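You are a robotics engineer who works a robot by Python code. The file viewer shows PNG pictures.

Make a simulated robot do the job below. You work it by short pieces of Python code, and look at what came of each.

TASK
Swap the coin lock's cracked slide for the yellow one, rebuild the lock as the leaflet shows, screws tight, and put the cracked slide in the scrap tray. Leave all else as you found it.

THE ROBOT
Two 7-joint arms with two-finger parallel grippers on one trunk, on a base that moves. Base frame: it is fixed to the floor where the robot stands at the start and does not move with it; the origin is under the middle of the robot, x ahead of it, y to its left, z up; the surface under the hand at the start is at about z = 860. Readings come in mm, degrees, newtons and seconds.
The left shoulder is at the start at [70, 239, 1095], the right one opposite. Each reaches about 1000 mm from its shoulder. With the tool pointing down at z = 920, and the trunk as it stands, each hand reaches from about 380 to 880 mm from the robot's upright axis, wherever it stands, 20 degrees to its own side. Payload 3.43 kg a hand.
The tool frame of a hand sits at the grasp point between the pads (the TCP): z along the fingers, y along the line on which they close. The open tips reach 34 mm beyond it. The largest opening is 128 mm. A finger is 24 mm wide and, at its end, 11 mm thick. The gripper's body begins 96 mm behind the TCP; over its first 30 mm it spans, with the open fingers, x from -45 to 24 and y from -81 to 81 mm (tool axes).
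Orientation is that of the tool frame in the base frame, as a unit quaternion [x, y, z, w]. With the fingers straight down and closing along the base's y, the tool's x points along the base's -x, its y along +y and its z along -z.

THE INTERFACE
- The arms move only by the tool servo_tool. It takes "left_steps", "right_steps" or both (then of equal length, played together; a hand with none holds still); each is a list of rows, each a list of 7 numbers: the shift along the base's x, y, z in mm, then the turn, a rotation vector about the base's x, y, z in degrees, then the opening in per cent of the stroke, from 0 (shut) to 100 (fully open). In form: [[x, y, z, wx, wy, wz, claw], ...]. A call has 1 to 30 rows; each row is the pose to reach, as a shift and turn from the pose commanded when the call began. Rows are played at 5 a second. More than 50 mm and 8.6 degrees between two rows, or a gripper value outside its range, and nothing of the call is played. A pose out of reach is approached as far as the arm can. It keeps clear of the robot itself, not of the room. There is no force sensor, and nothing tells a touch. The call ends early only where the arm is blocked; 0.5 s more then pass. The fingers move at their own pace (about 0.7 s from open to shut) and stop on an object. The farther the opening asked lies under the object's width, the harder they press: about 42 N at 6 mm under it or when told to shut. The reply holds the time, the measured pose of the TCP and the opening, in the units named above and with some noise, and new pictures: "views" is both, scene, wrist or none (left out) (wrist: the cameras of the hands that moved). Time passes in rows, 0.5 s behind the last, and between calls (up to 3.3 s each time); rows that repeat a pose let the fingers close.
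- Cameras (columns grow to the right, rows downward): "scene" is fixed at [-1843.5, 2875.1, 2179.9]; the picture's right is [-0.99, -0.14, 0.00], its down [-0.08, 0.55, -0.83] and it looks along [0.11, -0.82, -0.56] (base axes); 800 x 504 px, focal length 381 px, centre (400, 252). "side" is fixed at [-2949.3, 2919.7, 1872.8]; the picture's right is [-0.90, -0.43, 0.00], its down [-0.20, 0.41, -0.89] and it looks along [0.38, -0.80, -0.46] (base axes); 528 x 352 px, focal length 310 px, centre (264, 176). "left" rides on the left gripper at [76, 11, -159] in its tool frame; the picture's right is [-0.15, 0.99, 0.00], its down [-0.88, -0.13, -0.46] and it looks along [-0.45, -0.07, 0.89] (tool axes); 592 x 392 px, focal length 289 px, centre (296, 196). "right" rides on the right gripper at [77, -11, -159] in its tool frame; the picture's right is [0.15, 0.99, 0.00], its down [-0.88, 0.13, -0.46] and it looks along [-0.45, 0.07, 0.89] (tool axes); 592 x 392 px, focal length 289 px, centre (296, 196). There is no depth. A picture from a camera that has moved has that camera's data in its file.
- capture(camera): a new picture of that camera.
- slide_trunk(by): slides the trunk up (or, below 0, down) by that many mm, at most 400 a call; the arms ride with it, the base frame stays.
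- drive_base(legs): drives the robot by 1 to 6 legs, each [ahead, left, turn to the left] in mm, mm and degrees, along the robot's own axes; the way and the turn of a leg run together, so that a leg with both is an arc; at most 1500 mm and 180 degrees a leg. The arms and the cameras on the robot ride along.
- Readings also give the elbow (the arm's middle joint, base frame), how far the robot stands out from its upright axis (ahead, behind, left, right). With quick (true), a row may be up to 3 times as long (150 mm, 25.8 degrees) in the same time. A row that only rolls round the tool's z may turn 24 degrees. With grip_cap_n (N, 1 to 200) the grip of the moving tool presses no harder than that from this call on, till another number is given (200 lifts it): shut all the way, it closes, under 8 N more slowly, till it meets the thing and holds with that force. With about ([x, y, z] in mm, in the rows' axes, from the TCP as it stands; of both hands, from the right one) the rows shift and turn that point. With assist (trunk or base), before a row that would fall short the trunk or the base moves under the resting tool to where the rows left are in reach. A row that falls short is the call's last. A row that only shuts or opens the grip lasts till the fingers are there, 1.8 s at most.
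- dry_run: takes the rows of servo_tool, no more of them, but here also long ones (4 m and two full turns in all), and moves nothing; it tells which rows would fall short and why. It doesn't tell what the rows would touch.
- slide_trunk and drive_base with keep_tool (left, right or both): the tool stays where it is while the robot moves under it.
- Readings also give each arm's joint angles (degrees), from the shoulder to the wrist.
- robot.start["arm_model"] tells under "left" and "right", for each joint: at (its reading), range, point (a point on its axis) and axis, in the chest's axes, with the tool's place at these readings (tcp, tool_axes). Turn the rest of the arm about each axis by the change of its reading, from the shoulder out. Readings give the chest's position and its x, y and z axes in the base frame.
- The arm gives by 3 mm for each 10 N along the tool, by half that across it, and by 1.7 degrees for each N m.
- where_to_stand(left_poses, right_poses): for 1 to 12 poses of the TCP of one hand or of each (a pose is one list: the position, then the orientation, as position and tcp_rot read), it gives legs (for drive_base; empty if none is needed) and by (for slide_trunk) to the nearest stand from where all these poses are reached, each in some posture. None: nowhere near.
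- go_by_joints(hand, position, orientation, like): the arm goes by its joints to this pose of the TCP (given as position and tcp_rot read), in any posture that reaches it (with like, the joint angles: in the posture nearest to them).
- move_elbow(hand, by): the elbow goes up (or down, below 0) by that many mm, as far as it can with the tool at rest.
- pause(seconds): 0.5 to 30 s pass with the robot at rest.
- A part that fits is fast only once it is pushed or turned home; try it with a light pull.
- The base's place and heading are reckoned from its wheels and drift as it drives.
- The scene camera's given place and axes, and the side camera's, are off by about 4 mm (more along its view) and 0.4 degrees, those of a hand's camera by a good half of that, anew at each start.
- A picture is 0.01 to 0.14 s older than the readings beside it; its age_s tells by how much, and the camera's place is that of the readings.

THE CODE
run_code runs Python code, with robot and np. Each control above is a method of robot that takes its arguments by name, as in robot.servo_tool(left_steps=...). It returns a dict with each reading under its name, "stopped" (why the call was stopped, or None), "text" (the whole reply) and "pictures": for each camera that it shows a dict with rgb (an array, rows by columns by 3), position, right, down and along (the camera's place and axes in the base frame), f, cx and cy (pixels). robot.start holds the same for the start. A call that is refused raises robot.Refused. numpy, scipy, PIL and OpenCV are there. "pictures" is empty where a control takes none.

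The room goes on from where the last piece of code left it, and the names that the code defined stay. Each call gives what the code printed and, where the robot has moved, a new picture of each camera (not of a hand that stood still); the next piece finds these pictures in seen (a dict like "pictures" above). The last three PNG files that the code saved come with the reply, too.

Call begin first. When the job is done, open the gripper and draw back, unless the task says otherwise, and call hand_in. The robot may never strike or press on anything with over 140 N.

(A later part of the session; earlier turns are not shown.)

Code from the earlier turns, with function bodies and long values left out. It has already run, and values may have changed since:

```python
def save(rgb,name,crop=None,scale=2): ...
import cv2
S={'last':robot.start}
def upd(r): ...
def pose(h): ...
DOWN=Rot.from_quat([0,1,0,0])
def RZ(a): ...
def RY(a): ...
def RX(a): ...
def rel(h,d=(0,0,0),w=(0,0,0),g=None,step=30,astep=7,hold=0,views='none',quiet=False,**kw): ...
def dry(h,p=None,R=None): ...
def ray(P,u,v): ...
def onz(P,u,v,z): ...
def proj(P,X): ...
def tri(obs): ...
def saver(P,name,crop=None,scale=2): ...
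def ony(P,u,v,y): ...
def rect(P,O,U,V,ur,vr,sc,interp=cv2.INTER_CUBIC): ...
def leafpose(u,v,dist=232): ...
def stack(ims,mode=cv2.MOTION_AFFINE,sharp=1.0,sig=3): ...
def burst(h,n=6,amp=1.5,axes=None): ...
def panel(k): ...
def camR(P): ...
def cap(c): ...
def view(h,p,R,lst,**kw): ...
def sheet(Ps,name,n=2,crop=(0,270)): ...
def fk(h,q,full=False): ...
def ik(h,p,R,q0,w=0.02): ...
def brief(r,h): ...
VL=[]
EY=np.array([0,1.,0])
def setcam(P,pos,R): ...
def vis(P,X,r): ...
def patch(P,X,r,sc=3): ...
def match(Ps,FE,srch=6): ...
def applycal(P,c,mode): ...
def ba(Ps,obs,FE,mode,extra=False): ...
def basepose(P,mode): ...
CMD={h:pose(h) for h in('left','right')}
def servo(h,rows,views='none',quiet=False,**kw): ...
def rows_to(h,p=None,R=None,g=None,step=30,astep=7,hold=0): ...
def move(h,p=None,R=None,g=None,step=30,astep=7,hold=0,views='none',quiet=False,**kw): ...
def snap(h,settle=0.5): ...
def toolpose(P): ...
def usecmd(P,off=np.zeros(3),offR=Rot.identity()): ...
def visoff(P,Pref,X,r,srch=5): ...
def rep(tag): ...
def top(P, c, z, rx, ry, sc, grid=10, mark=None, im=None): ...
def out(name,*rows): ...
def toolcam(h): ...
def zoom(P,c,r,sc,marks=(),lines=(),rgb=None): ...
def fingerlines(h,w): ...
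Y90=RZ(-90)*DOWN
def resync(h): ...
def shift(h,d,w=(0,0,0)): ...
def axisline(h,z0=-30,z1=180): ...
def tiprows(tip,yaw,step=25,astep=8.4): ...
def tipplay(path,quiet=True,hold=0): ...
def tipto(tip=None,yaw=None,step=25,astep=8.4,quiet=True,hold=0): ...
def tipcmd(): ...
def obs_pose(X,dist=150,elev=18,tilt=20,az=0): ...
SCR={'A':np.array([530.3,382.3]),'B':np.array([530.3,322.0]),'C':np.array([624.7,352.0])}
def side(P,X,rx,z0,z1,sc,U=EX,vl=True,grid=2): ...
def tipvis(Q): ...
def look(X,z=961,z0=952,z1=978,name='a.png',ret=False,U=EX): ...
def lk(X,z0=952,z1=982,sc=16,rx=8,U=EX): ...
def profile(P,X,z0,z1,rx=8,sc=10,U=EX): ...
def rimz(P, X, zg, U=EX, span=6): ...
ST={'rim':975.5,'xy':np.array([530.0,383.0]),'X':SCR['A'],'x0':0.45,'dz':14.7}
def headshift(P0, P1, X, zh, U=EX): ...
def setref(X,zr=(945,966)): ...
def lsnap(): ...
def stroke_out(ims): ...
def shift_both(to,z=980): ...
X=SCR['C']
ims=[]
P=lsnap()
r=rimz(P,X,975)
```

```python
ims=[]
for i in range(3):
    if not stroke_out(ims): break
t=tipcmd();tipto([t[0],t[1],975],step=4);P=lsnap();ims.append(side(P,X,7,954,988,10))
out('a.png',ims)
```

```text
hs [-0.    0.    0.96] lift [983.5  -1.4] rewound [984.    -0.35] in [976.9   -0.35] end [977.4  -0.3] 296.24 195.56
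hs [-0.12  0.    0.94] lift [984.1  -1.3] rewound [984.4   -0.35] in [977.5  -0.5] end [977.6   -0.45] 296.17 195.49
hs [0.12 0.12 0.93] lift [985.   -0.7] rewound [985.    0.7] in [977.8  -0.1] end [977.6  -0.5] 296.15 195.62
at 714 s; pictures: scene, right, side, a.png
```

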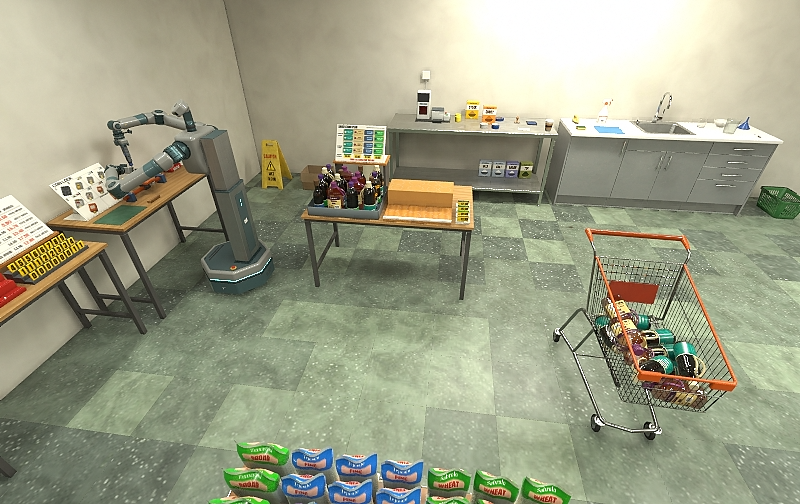

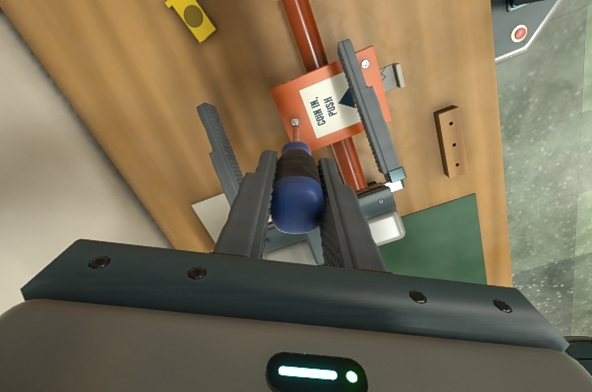

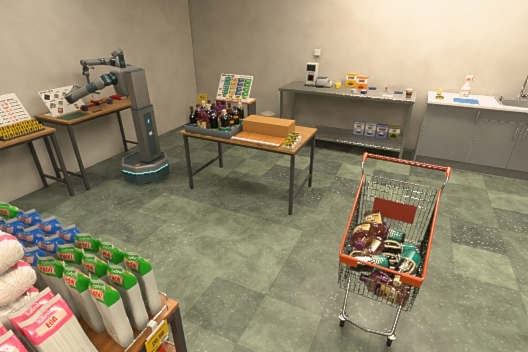

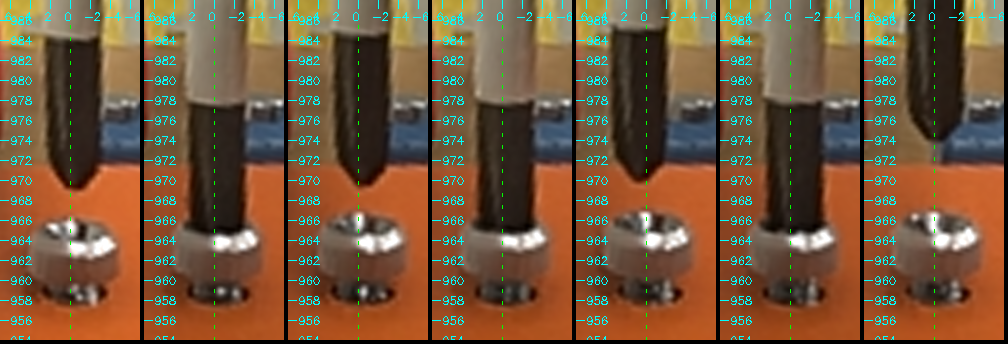

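```python
tipto([624.4,352.5,1000],step=10)
tipto([624.4,220,1000],step=25)
tipto([520,30,1020],0,quiet=False)
p,R=obs_pose([575,395,945],190,16,24)
move('left',[575,400,1050],R,step=15)
move('left',p,R,step=15)
P=snap('left');SIDE0=P
out('a.png',[side(P,[575,395.3],95,900,975,7,grid=10,vl=False)],[side(VL[3],[516,352],60,900,975,7,U=-EY,grid=10,vl=False)])
```

```text
right t 719.9 cmd [ 519.3   31.4 1192.5] err [1.  1.1 0.3] [ 0.    0.34 -0.11] w 28.5 J [111.2, 51.3, -89.8, 114.0, -70.9, 99.7, -115.5]   
left t 722.2 cmd [ 575.  400. 1050.] err [-0.6 -2.4  2.3] [0.24 0.18 0.27] w 127.6 J [58.6, 50.0, -62.8, 106.2, 121.2, -49.8, -55.9]   
left t 723.5 cmd [ 575.    400.93 1001.83] err [0.5  0.17 0.37] [0.01 0.18 0.27] w 127.6 J [54.0, 49.2, -63.3, 103.6, 121.1, -48.8, -61.7]
at 724 s; pictures: scene, right, left, side, a.png
```

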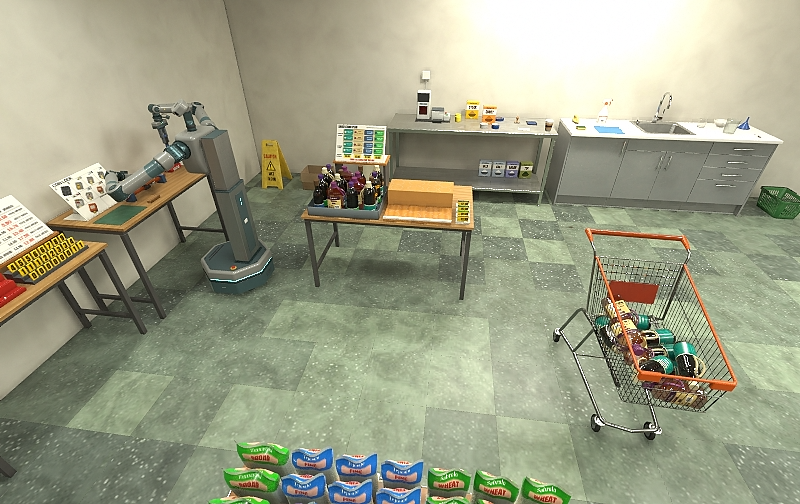

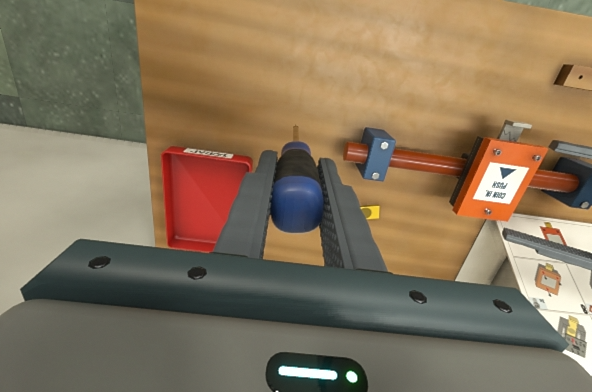

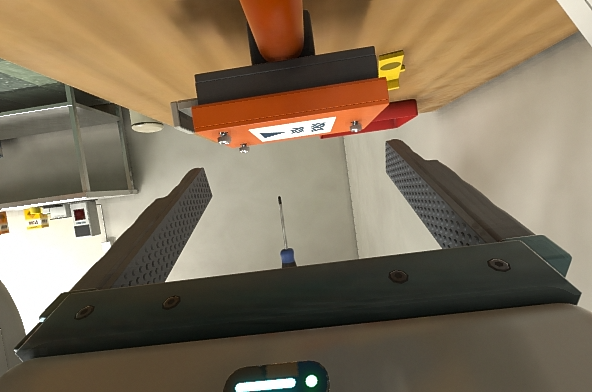

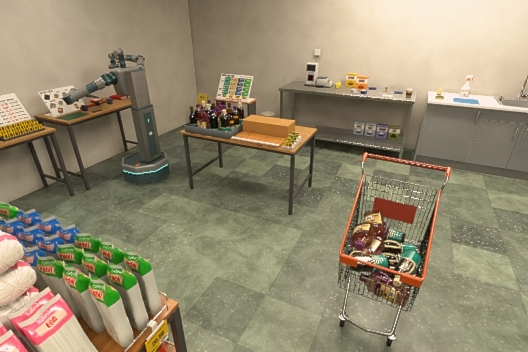

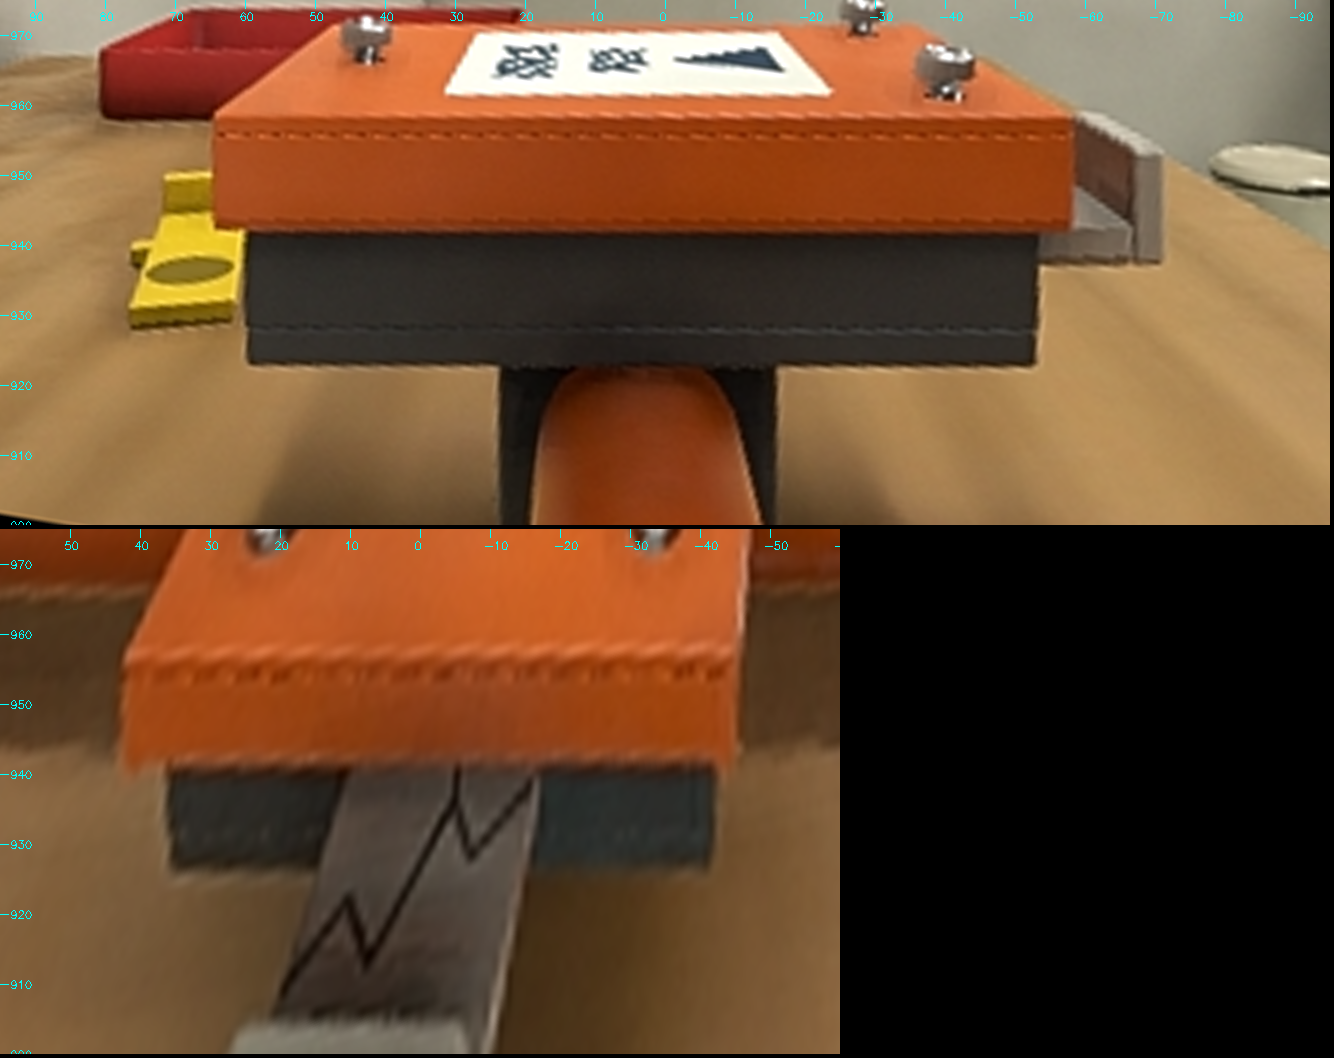

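```python
move('left',[575,420,1080],None,step=20,quiet=True)
move('left',[560,400,1080],Y90,quiet=True)
move('left',[577.5,352.2,1040],DOWN,g=82)
P=snap('left');print(toolpose(P)[0])
out('a.png',[top(P,(570,352),958,85,65,5,mark=[toolpose(P)[0]])])
```

```text
left t 731.8 cmd [ 577.5  352.2 1040. ] err [-0.5 -0.6 -0.6] [0.34 0.23 0.  ] w 104.1 J [94.2, 22.5, -92.8, 101.9, 93.4, -88.4, 79.2]   
[ 576.46  352.46 1039.46]
at 732 s; pictures: scene, left, side, a.png
```

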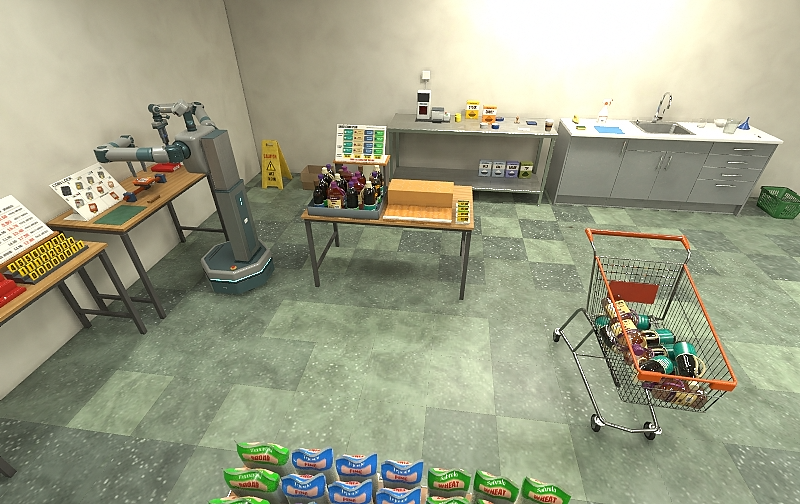

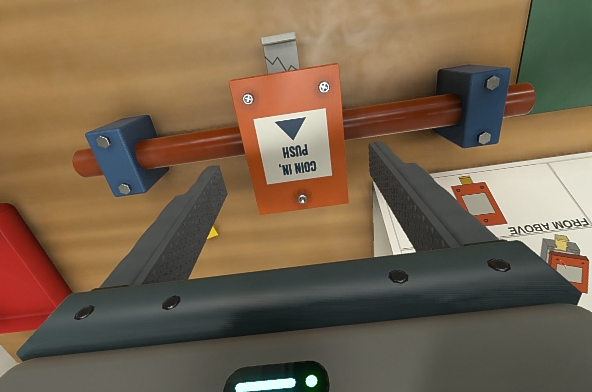

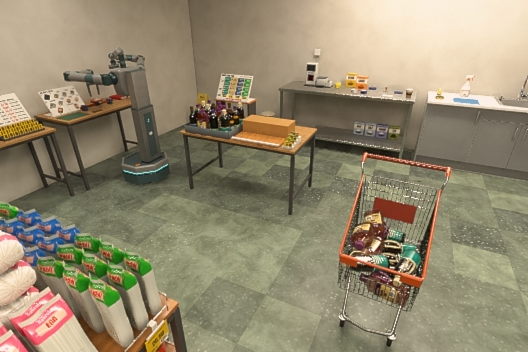

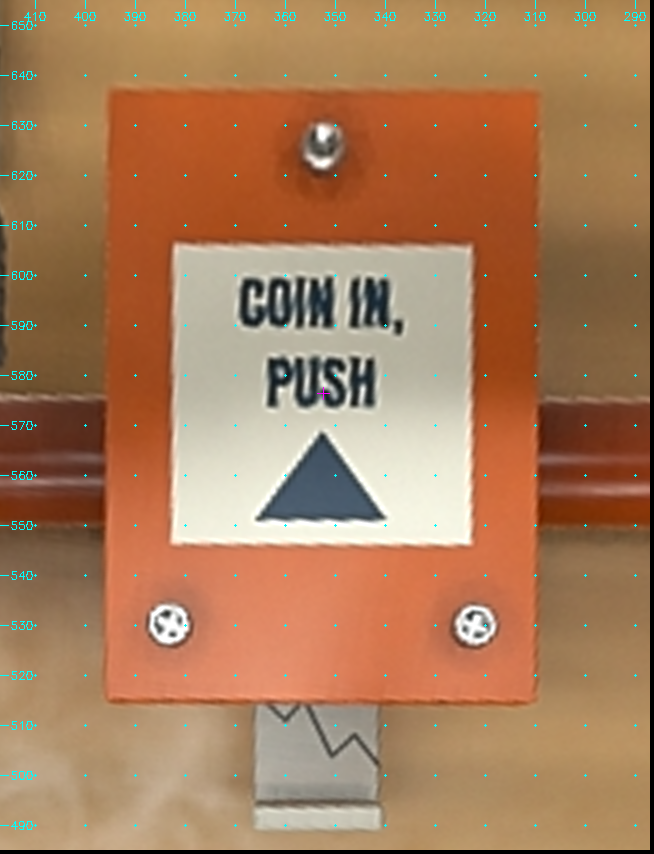

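```python
move('left',[577.5,352.3,978.5],DOWN,g=76,step=12)
P0=snap('left');COV_REF0=P0
rel('left',g=50,hold=7,grip_cap_n=18)
P1=snap('left');COV_REF1=P1
rel('left',[0,0,4],step=2)
P2=snap('left')
out('a.png',[top(P,toolpose(P)[0]+[-10,0,0],toolpose(P)[0][2]-20,85,58,4.4,mark=[toolpose(P)[0]]) for P in(P0,P1,P2)])
```

```text
left t 733.9 cmd [577.5 352.3 978.5] err [-2.4 -0.7  0.5] [0.46 0.34 0.  ] w 97.6 J [89.0, 22.2, -95.2, 101.6, 87.9, -85.1, 79.4]   
left t 736.7 cmd [577.5 352.3 978.5] err [-2.5 -0.7  0.4] [0.46 0.34 0.  ] w 87.0 J [88.9, 22.2, -95.2, 101.5, 87.9, -85.2, 79.3]   
left t 738.0 cmd [577.5 352.3 982.5] err [ 0.5 -0.1 -1.2] [ 0.34  0.46 -0.23] w 87.0 J [89.1, 22.2, -95.0, 101.4, 88.2, -85.4, 79.1]
at 739 s; pictures: scene, left, side, a.png
```

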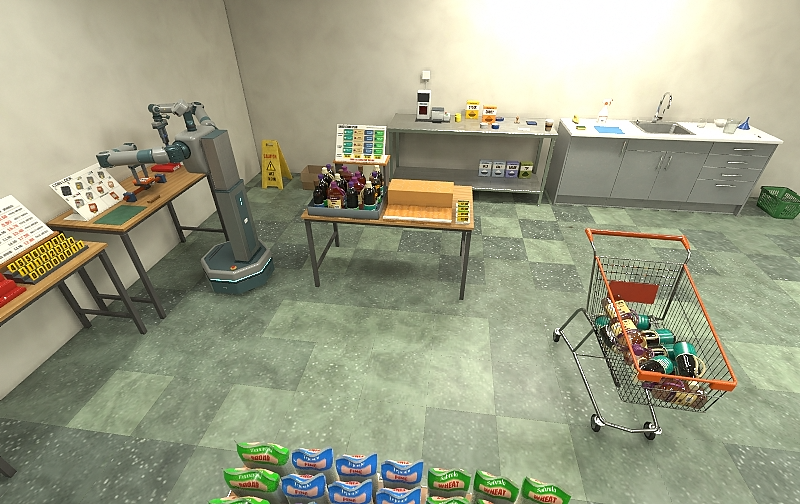

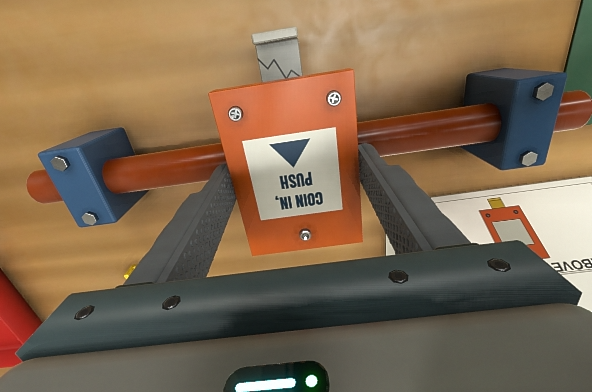

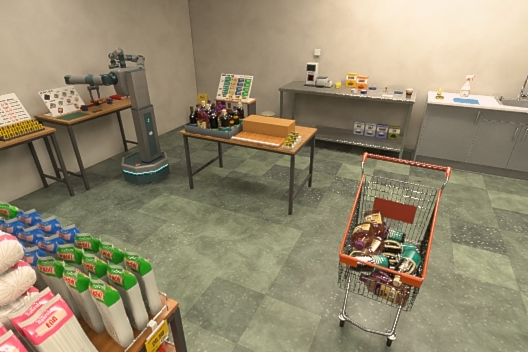

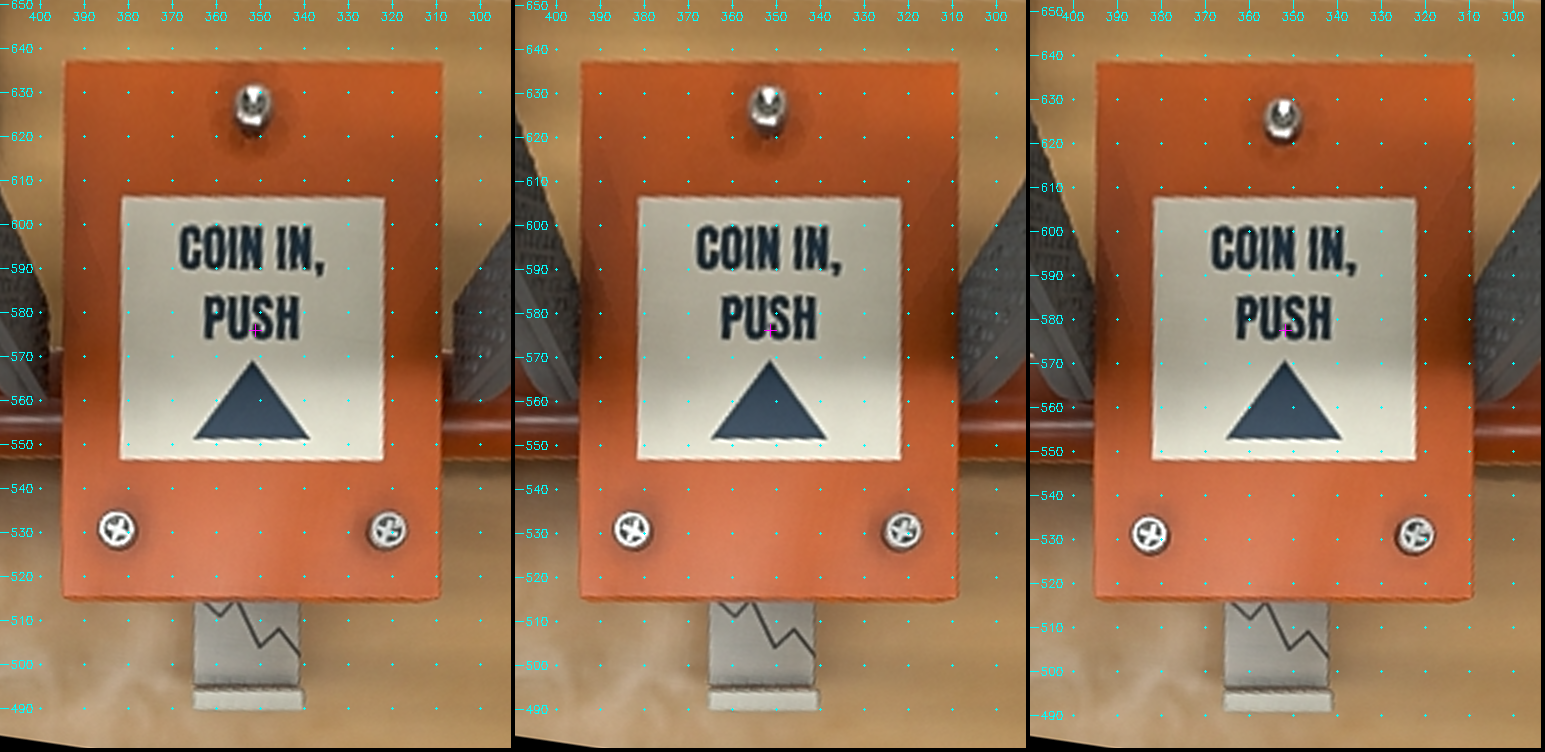

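```python
COV_UP=[]
for dz in (6,10,25):
    rel('left',[0,0,dz],step=3,quiet=dz<20);COV_UP.append(snap('left'))
Q=snap('right')
out('a.png',[zoom(P,(296,135),(100,130),2.6) for P in COV_UP])
out('b.png',[zoom(Q,(500,170),(90,80),5)])
```

```text
left t 743.7 cmd [ 577.5  352.3 1023.5] err [-1.5 -0.6  1. ] [ 0.46  0.23 -0.11] w 87.0 J [92.1, 22.4, -93.3, 101.8, 91.4, -87.6, 79.1]
at 745 s; pictures: scene, left, side, a.png, b.png
```

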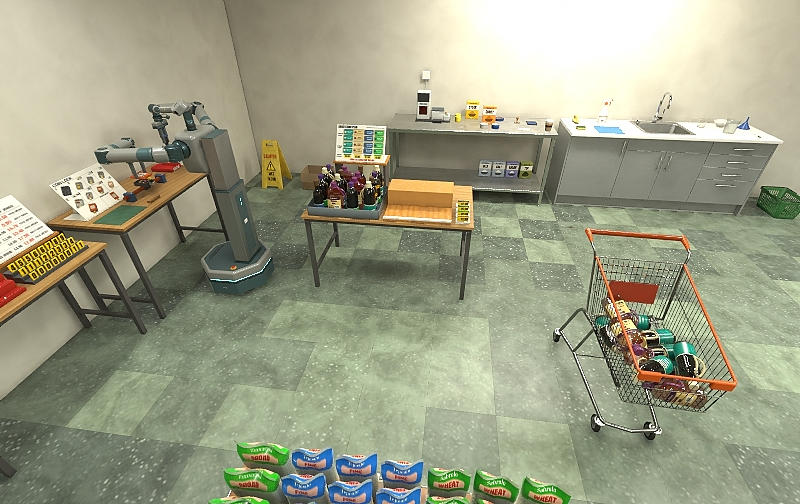

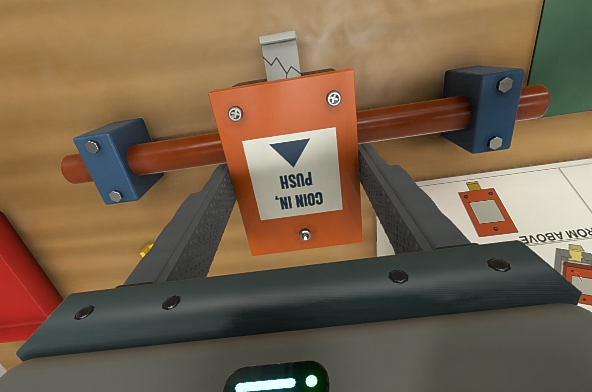

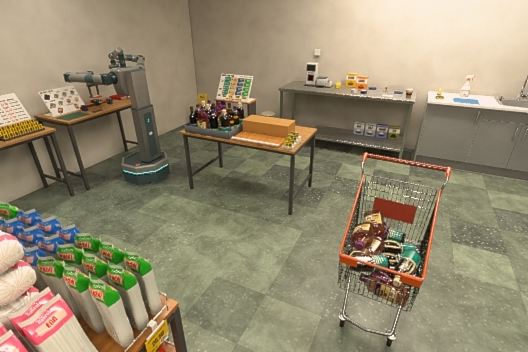

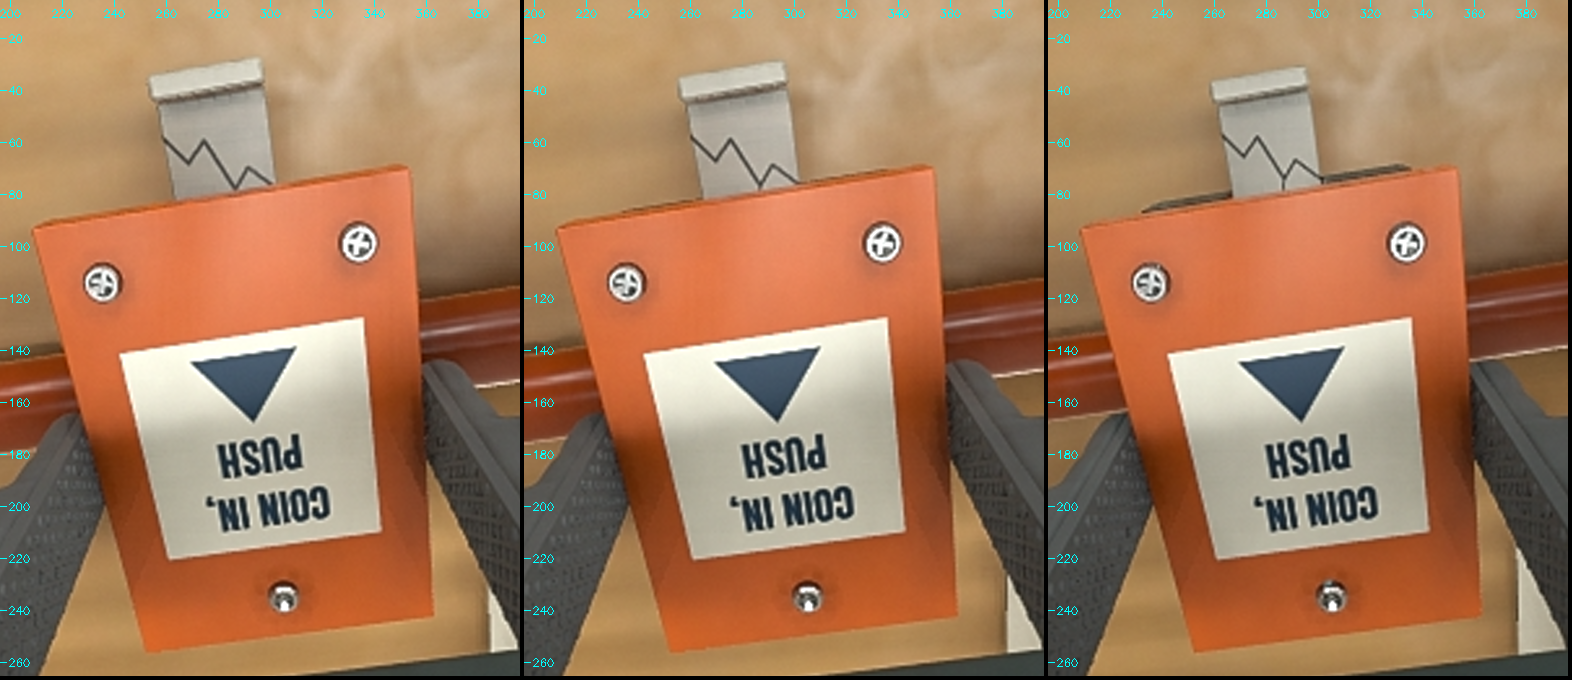

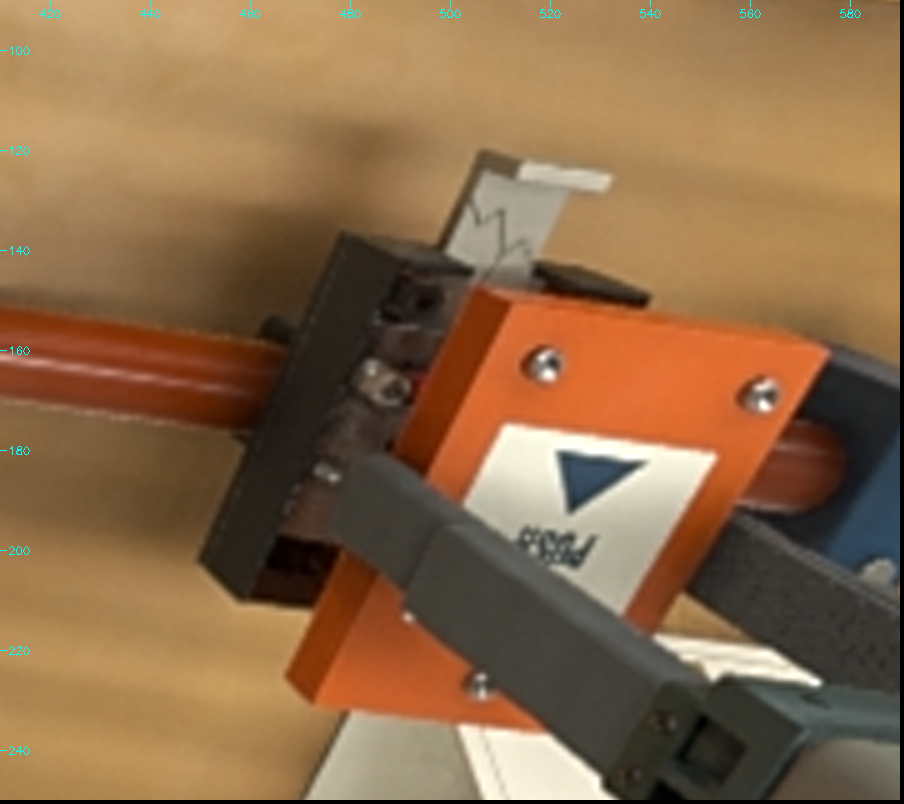

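```python
move('left',[480,500,1030],DOWN,step=15,quiet=True)
move('left',[480,800,1000],DOWN,step=20)
move('left',[480,800,915],DOWN,step=12)
P=snap('left');print(toolpose(P)[0])
out('a.png',[zoom(P,(296,135),(200,130),2.6)])
```

```text
left t 752.0 cmd [ 480.  800. 1000.] err [ 1.1 -1.1 -1.6] [0.23 0.23 0.  ] w 87.0 J [87.4, 79.4, -92.0, 113.1, 87.5, -86.2, 33.6]   
left t 754.1 cmd [480. 800. 915.] err [-0.6 -1.7  1.1] [0.23 0.23 0.  ] w 87.0 J [81.7, 77.7, -98.7, 110.9, 81.8, -75.1, 34.4]   
[479.15 798.96 916.08]
at 755 s; pictures: scene, left, side, a.png
```

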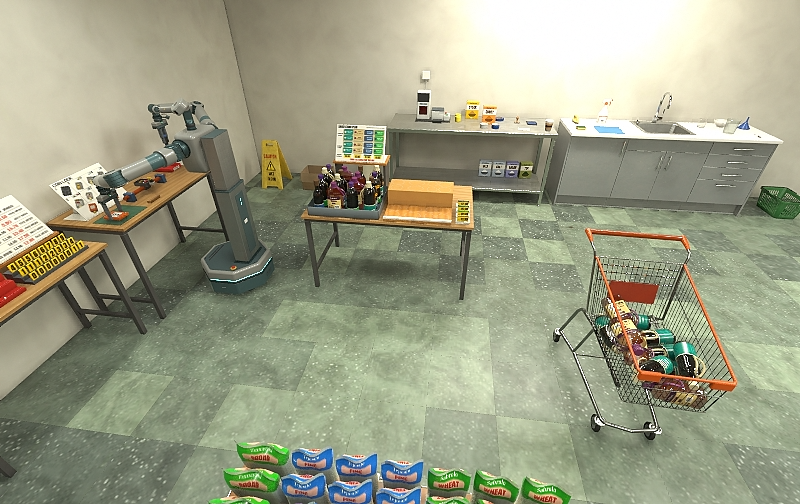

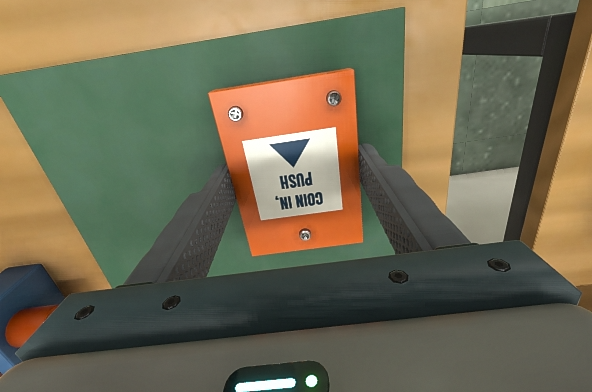

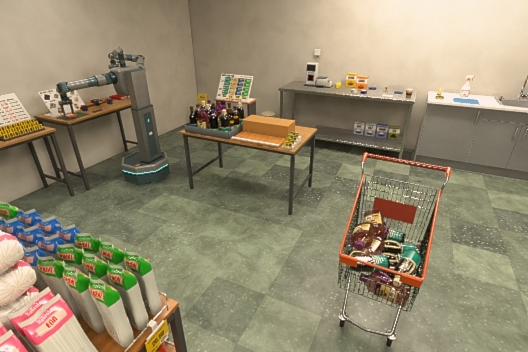

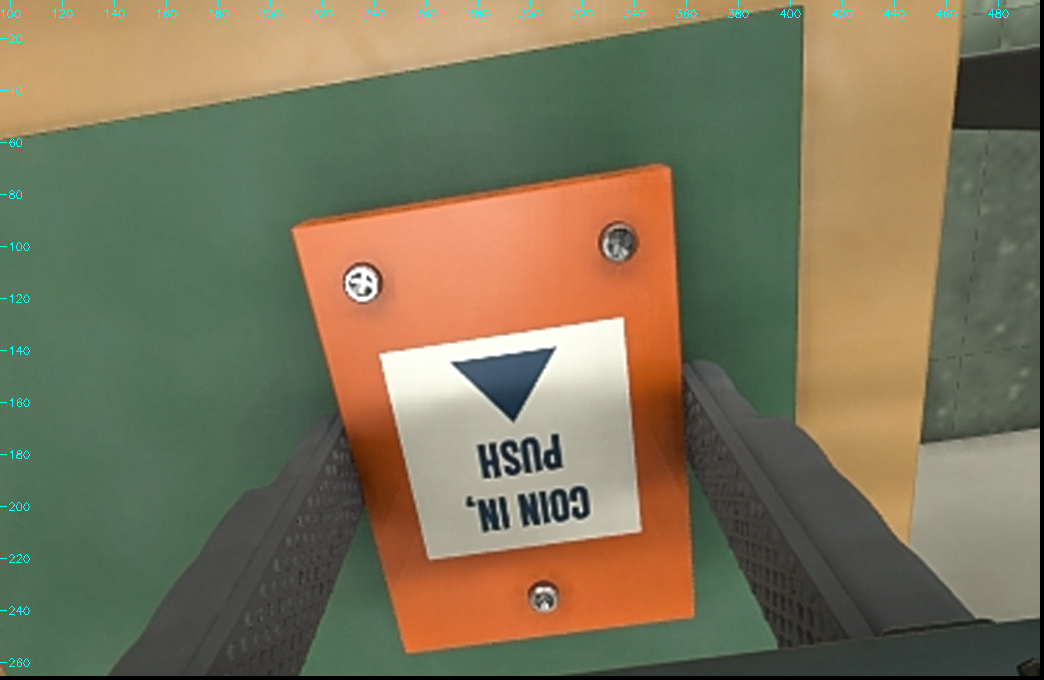

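```python
for z in (902,899.5,898,896.5):
    move('left',[480,800,z],DOWN,step=4);P=snap('left');print(toolpose(P)[0], onz(P,404.5,7.5,862))
```

```text
left t 755.8 cmd [480. 800. 902.] err [-0.2 -1.  -0.6] [0.23 0.23 0.  ] w 87.0 J [80.3, 77.1, -99.1, 110.3, 81.0, -73.5, 34.5]   
[479.5  798.64 901.53] [391.64 876.82 862.  ]
left t 756.9 cmd [480.  800.  899.5] err [-0.2  0.1  2.1] [0.46 0.11 0.  ] w 87.0 J [80.1, 77.1, -99.2, 110.2, 80.8, -73.4, 34.5]   
[479.7  799.16 901.47] [391.92 877.65 862.  ]
left t 757.8 cmd [480. 800. 898.] err [-0.2 -0.3  3.5] [ 0.46  0.11 -0.11] w 87.0 J [80.1, 77.0, -99.2, 110.2, 80.7, -73.5, 34.6]   
[479.7  799.09 901.47] [391.84 877.49 862.  ]
left t 758.8 cmd [480.  800.  896.5] err [-0.2 -0.3  5. ] [0.46 0.11 0.  ] w 87.0 J [80.0, 77.0, -99.2, 110.0, 80.7, -73.4, 34.5]   
[479.71 799.08 901.48] [391.85 877.48 862.  ]
at 759 s; pictures: scene, left, side
```

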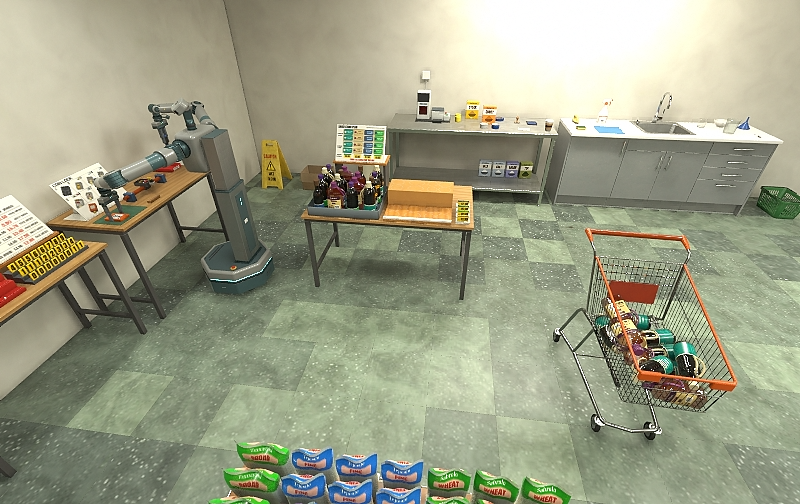

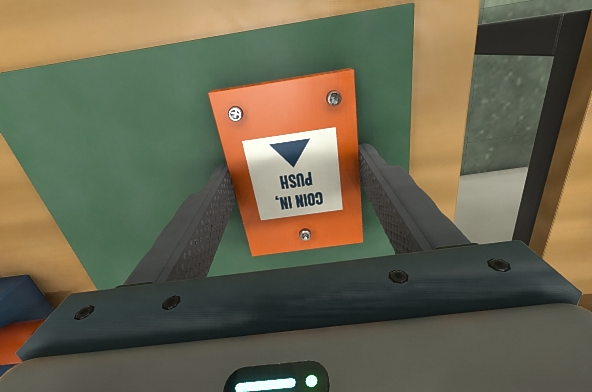

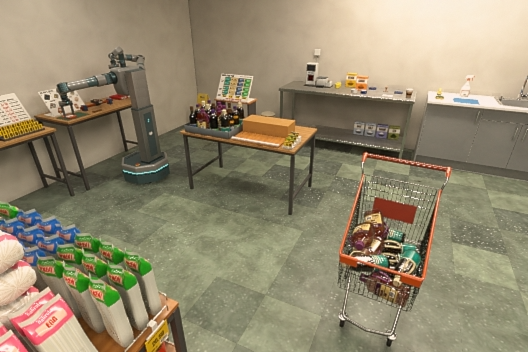

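```python
move('left',[480,800,901.2],DOWN,step=4,quiet=True)
COV_PUT=CMD['left'];COV_P=snap('left')
rel('left',g=78,hold=3,quiet=True)
move('left',[480,800,960],DOWN,step=15,quiet=True)
move('left',[500,500,1040],DOWN,g=100,quiet=True)
IN=[]
view('left',[610,352,1005],DOWN,IN)
view('left',[578,322,1005],Y90,IN)
view('left',[545,352,1005],RZ(-180)*DOWN,IN)
out('a.png',[top(P,(565,352),945,80,45,5.8) for P in IN])
```

```text
left t 768.5 cmd [ 610.  352. 1005.] err [ 0.   0.5 -0.3] [0.34 0.34 0.  ] w 127.9 J [89.8, 21.1, -93.2, 95.0, 89.5, -87.0, 73.8]   
left t 772.4 cmd [ 578.  322. 1005.] err [ 1.1 -1.7  1.3] [ 0.24 -0.4   0.08] w 127.9 J [90.7, 18.5, -94.0, 99.7, 89.3, -86.3, -8.8]   
left t 776.0 cmd [ 545.  352. 1005.] err [-0.4 -1.5  0.1] [ 0.11 -0.23 -0.11] w 127.9 J [90.5, 23.5, -93.9, 108.4, 88.8, -86.2, -95.1]
at 777 s; pictures: scene, left, side, a.png
```

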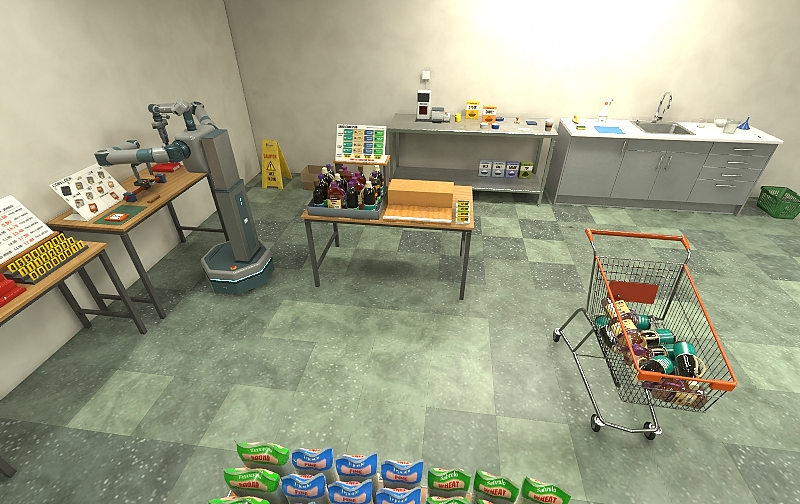

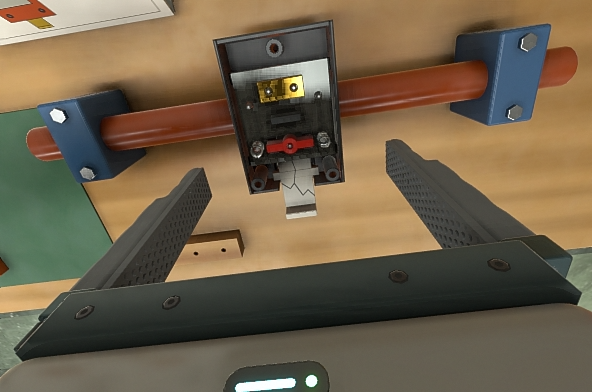

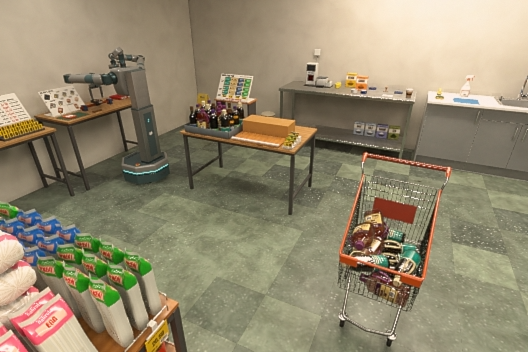

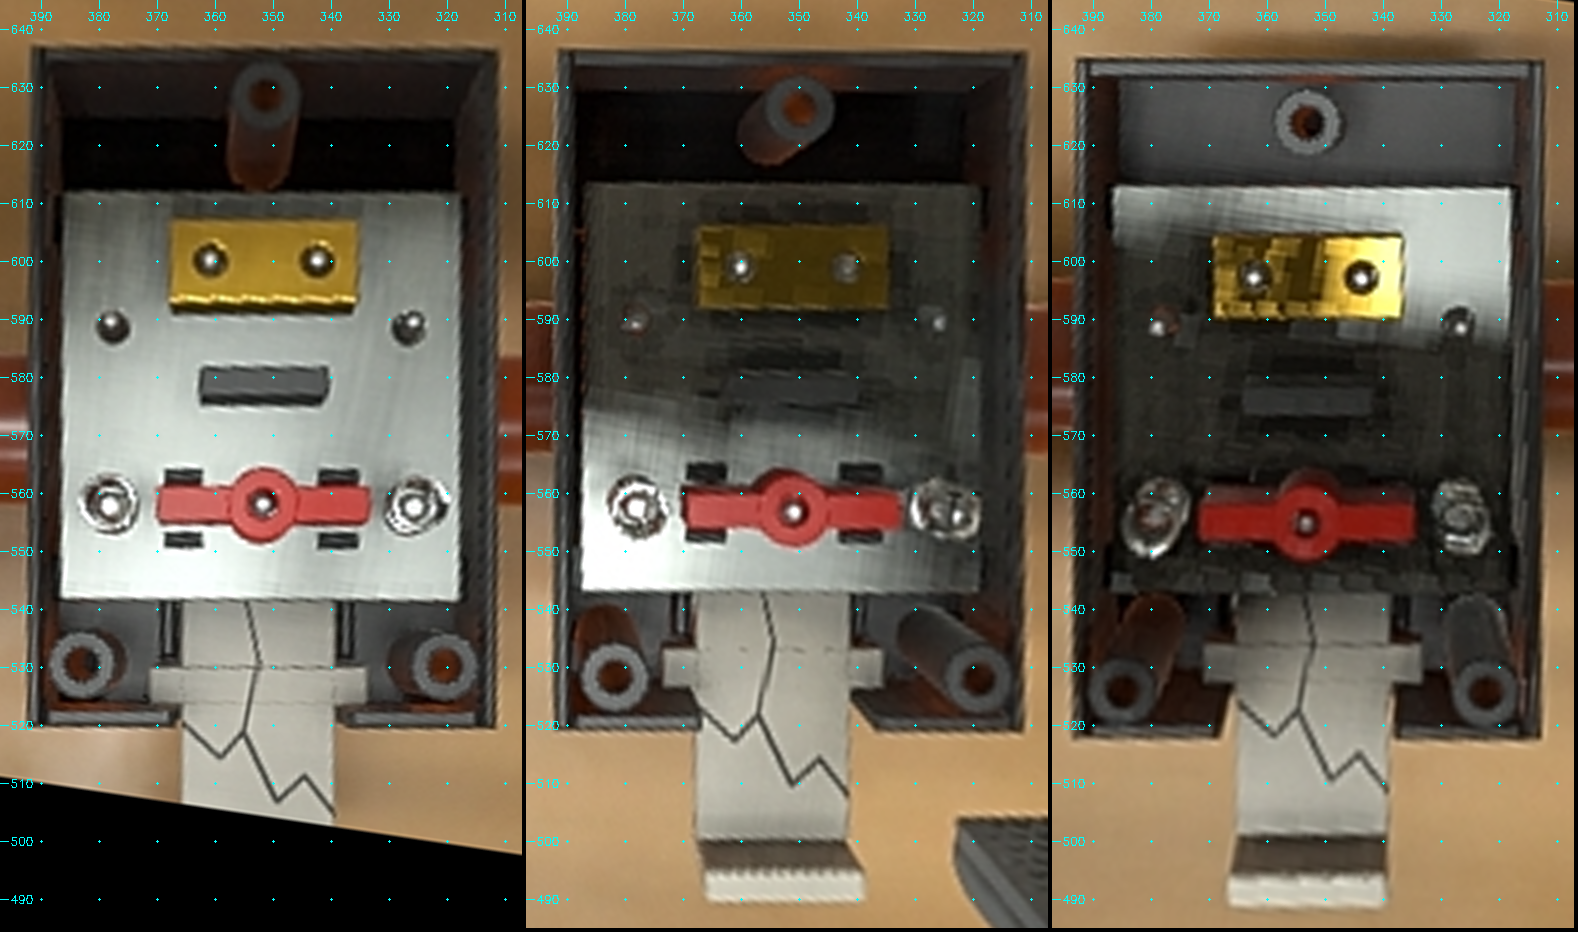

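```python
move('left',[560,360,1040],Y90,quiet=True)
p,R=obs_pose([577,352,948],165,36,38);print(p)
view('left',p+[0,0,20],R,[],quiet=True)
view('left',p,R,IN)
p,R=obs_pose([577,352,948],150,20,22);print(p)
view('left',p,R,IN)
out('a.png',[side(IN[3],[577,352],65,925,985,11,grid=5,vl=False)],[side(IN[4],[577,352],65,935,975,11,grid=5,vl=False)])
```

```text
[ 577.    312.95 1006.56]
left t 783.0 cmd [ 577.    312.95 1006.56] err [-1.   -1.25  0.34] [ 0.17 -0.15  0.07] w 127.9 J [67.7, 39.2, -76.0, 106.8, 99.8, -48.4, -34.7]   
[ 577.    316.51 1009.93]
left t 784.8 cmd [ 577.    316.51 1009.93] err [-0.6  -1.01  0.27] [0.01 0.07 0.25] w 127.9 J [56.7, 41.1, -67.7, 104.2, 114.6, -41.8, -53.9]
at 785 s; pictures: scene, left, side, a.png
```

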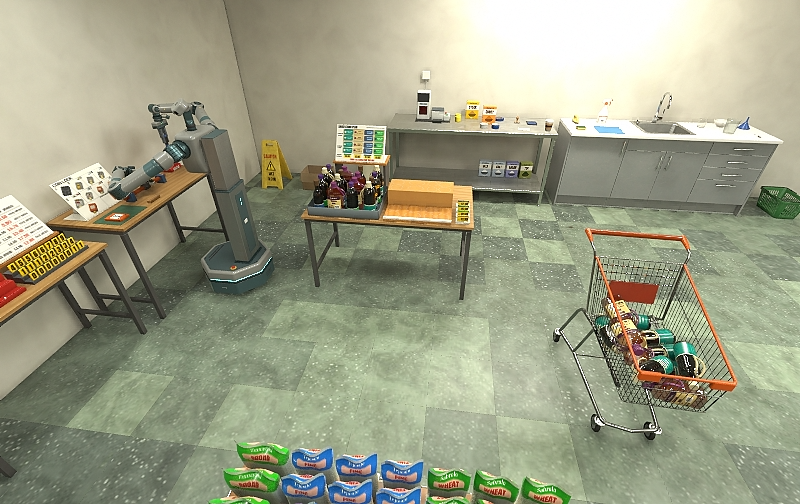

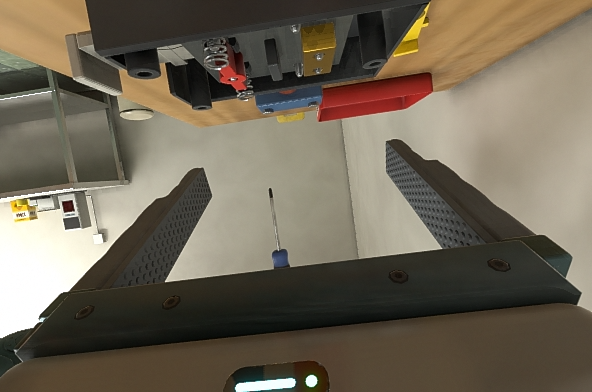

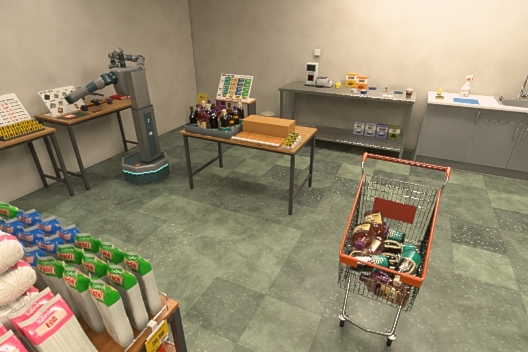

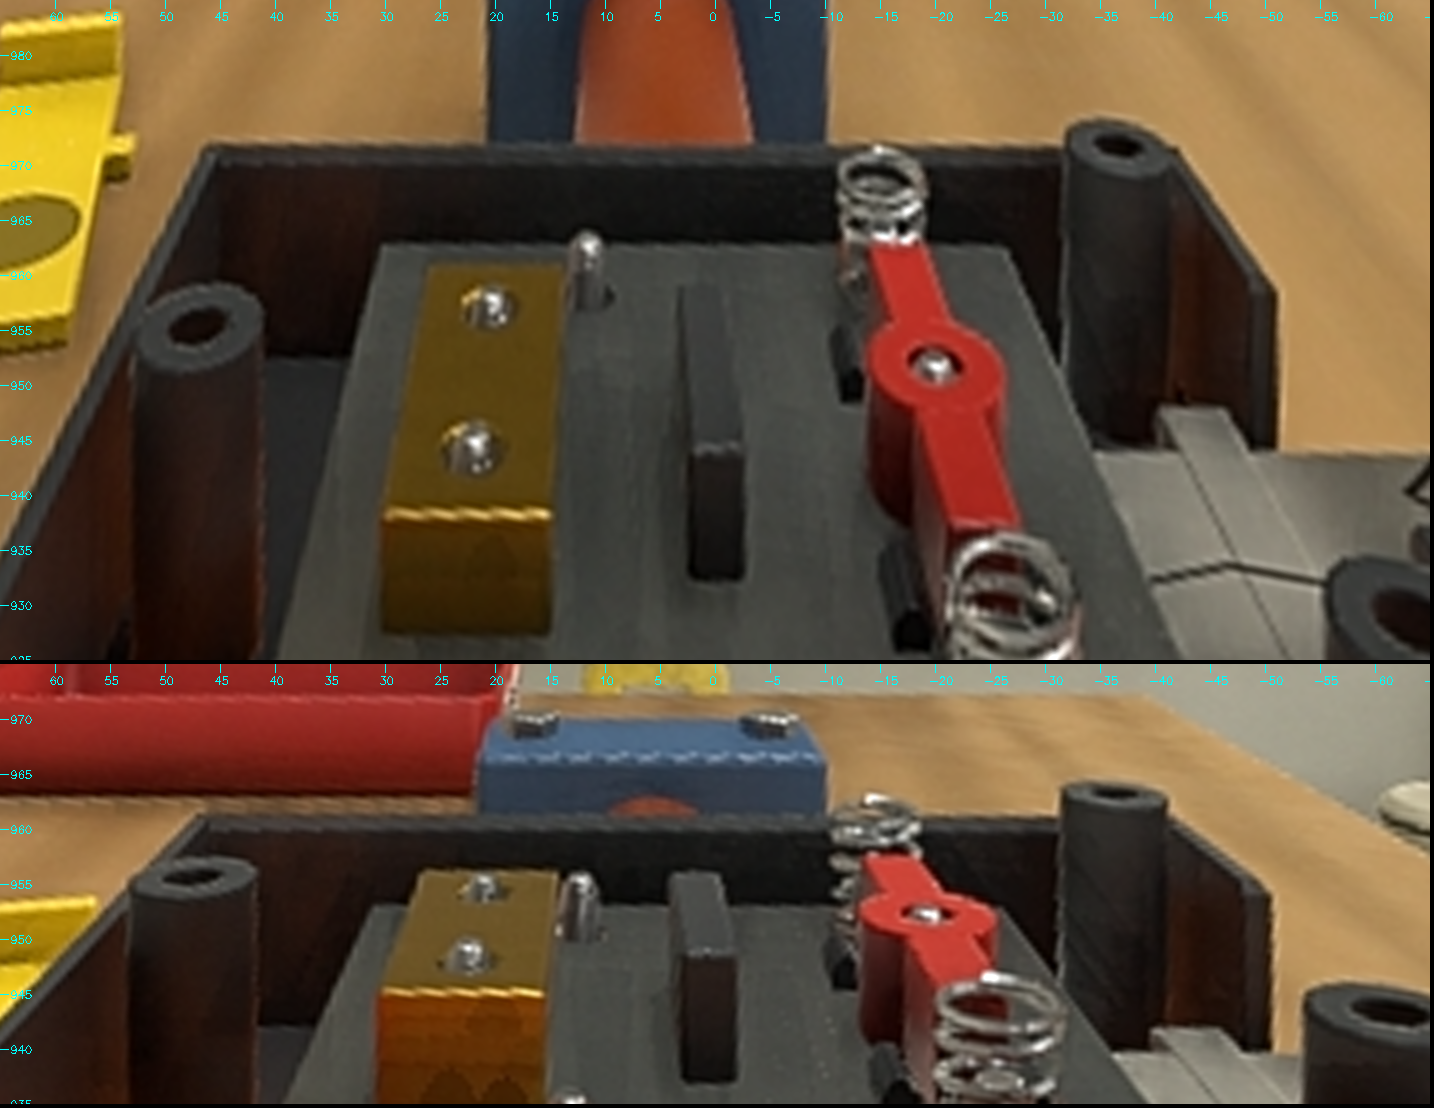

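```python
move('left',[577,360,1060],None,step=20,quiet=True)
move('left',[577,352,1050],Y90,quiet=True)
move('left',[578,352.5,1020],DOWN,g=19.5,quiet=True)
move('left',[578,352.5,992],DOWN,step=10)
def foot(h,P,w=None):
    p,R=toolpose(P);w=P['w'] if w is None else w
    return [[p+R.apply([sx*12,s*(w/2+t),34]) for sx,t in[(1,0),(1,11),(-1,11),(-1,0)]] for s in(-1,1)]
def drawpoly(im,c,rx,ry,sc,poly,col=(0,255,0)):
    pts=np.array([[(c[1]+ry-p[1])*sc,(c[0]+rx-p[0])*sc] for p in poly])
    cv2.polylines(im,[np.round(pts*16).astype(np.int32)],True,col,1,cv2.LINE_AA,4);return im
def topf(P,c,z,rx,ry,sc,grid=5):
    p,R=toolpose(P);t=p+R.apply([0,0,34]);im=top(P,c,z,rx,ry,sc,grid=grid,mark=[t])
    for f in foot(P['h'],P): drawpoly(im,c,rx,ry,sc,f)
    print('tips at',t);return im
P=snap('left')
out('a.png',[topf(P,(568,352),952.7,46,42,10)])
```

```text
left t 794.0 cmd [578.  352.5 992. ] err [ 2.5 -2.  -0.3] [0.11 0.11 0.  ] w 32.6 J [91.4, 22.2, -96.4, 101.6, 90.0, -84.1, 79.2]   
tips at [579.29 351.37 958.38]
at 795 s; pictures: scene, left, side, a.png
```

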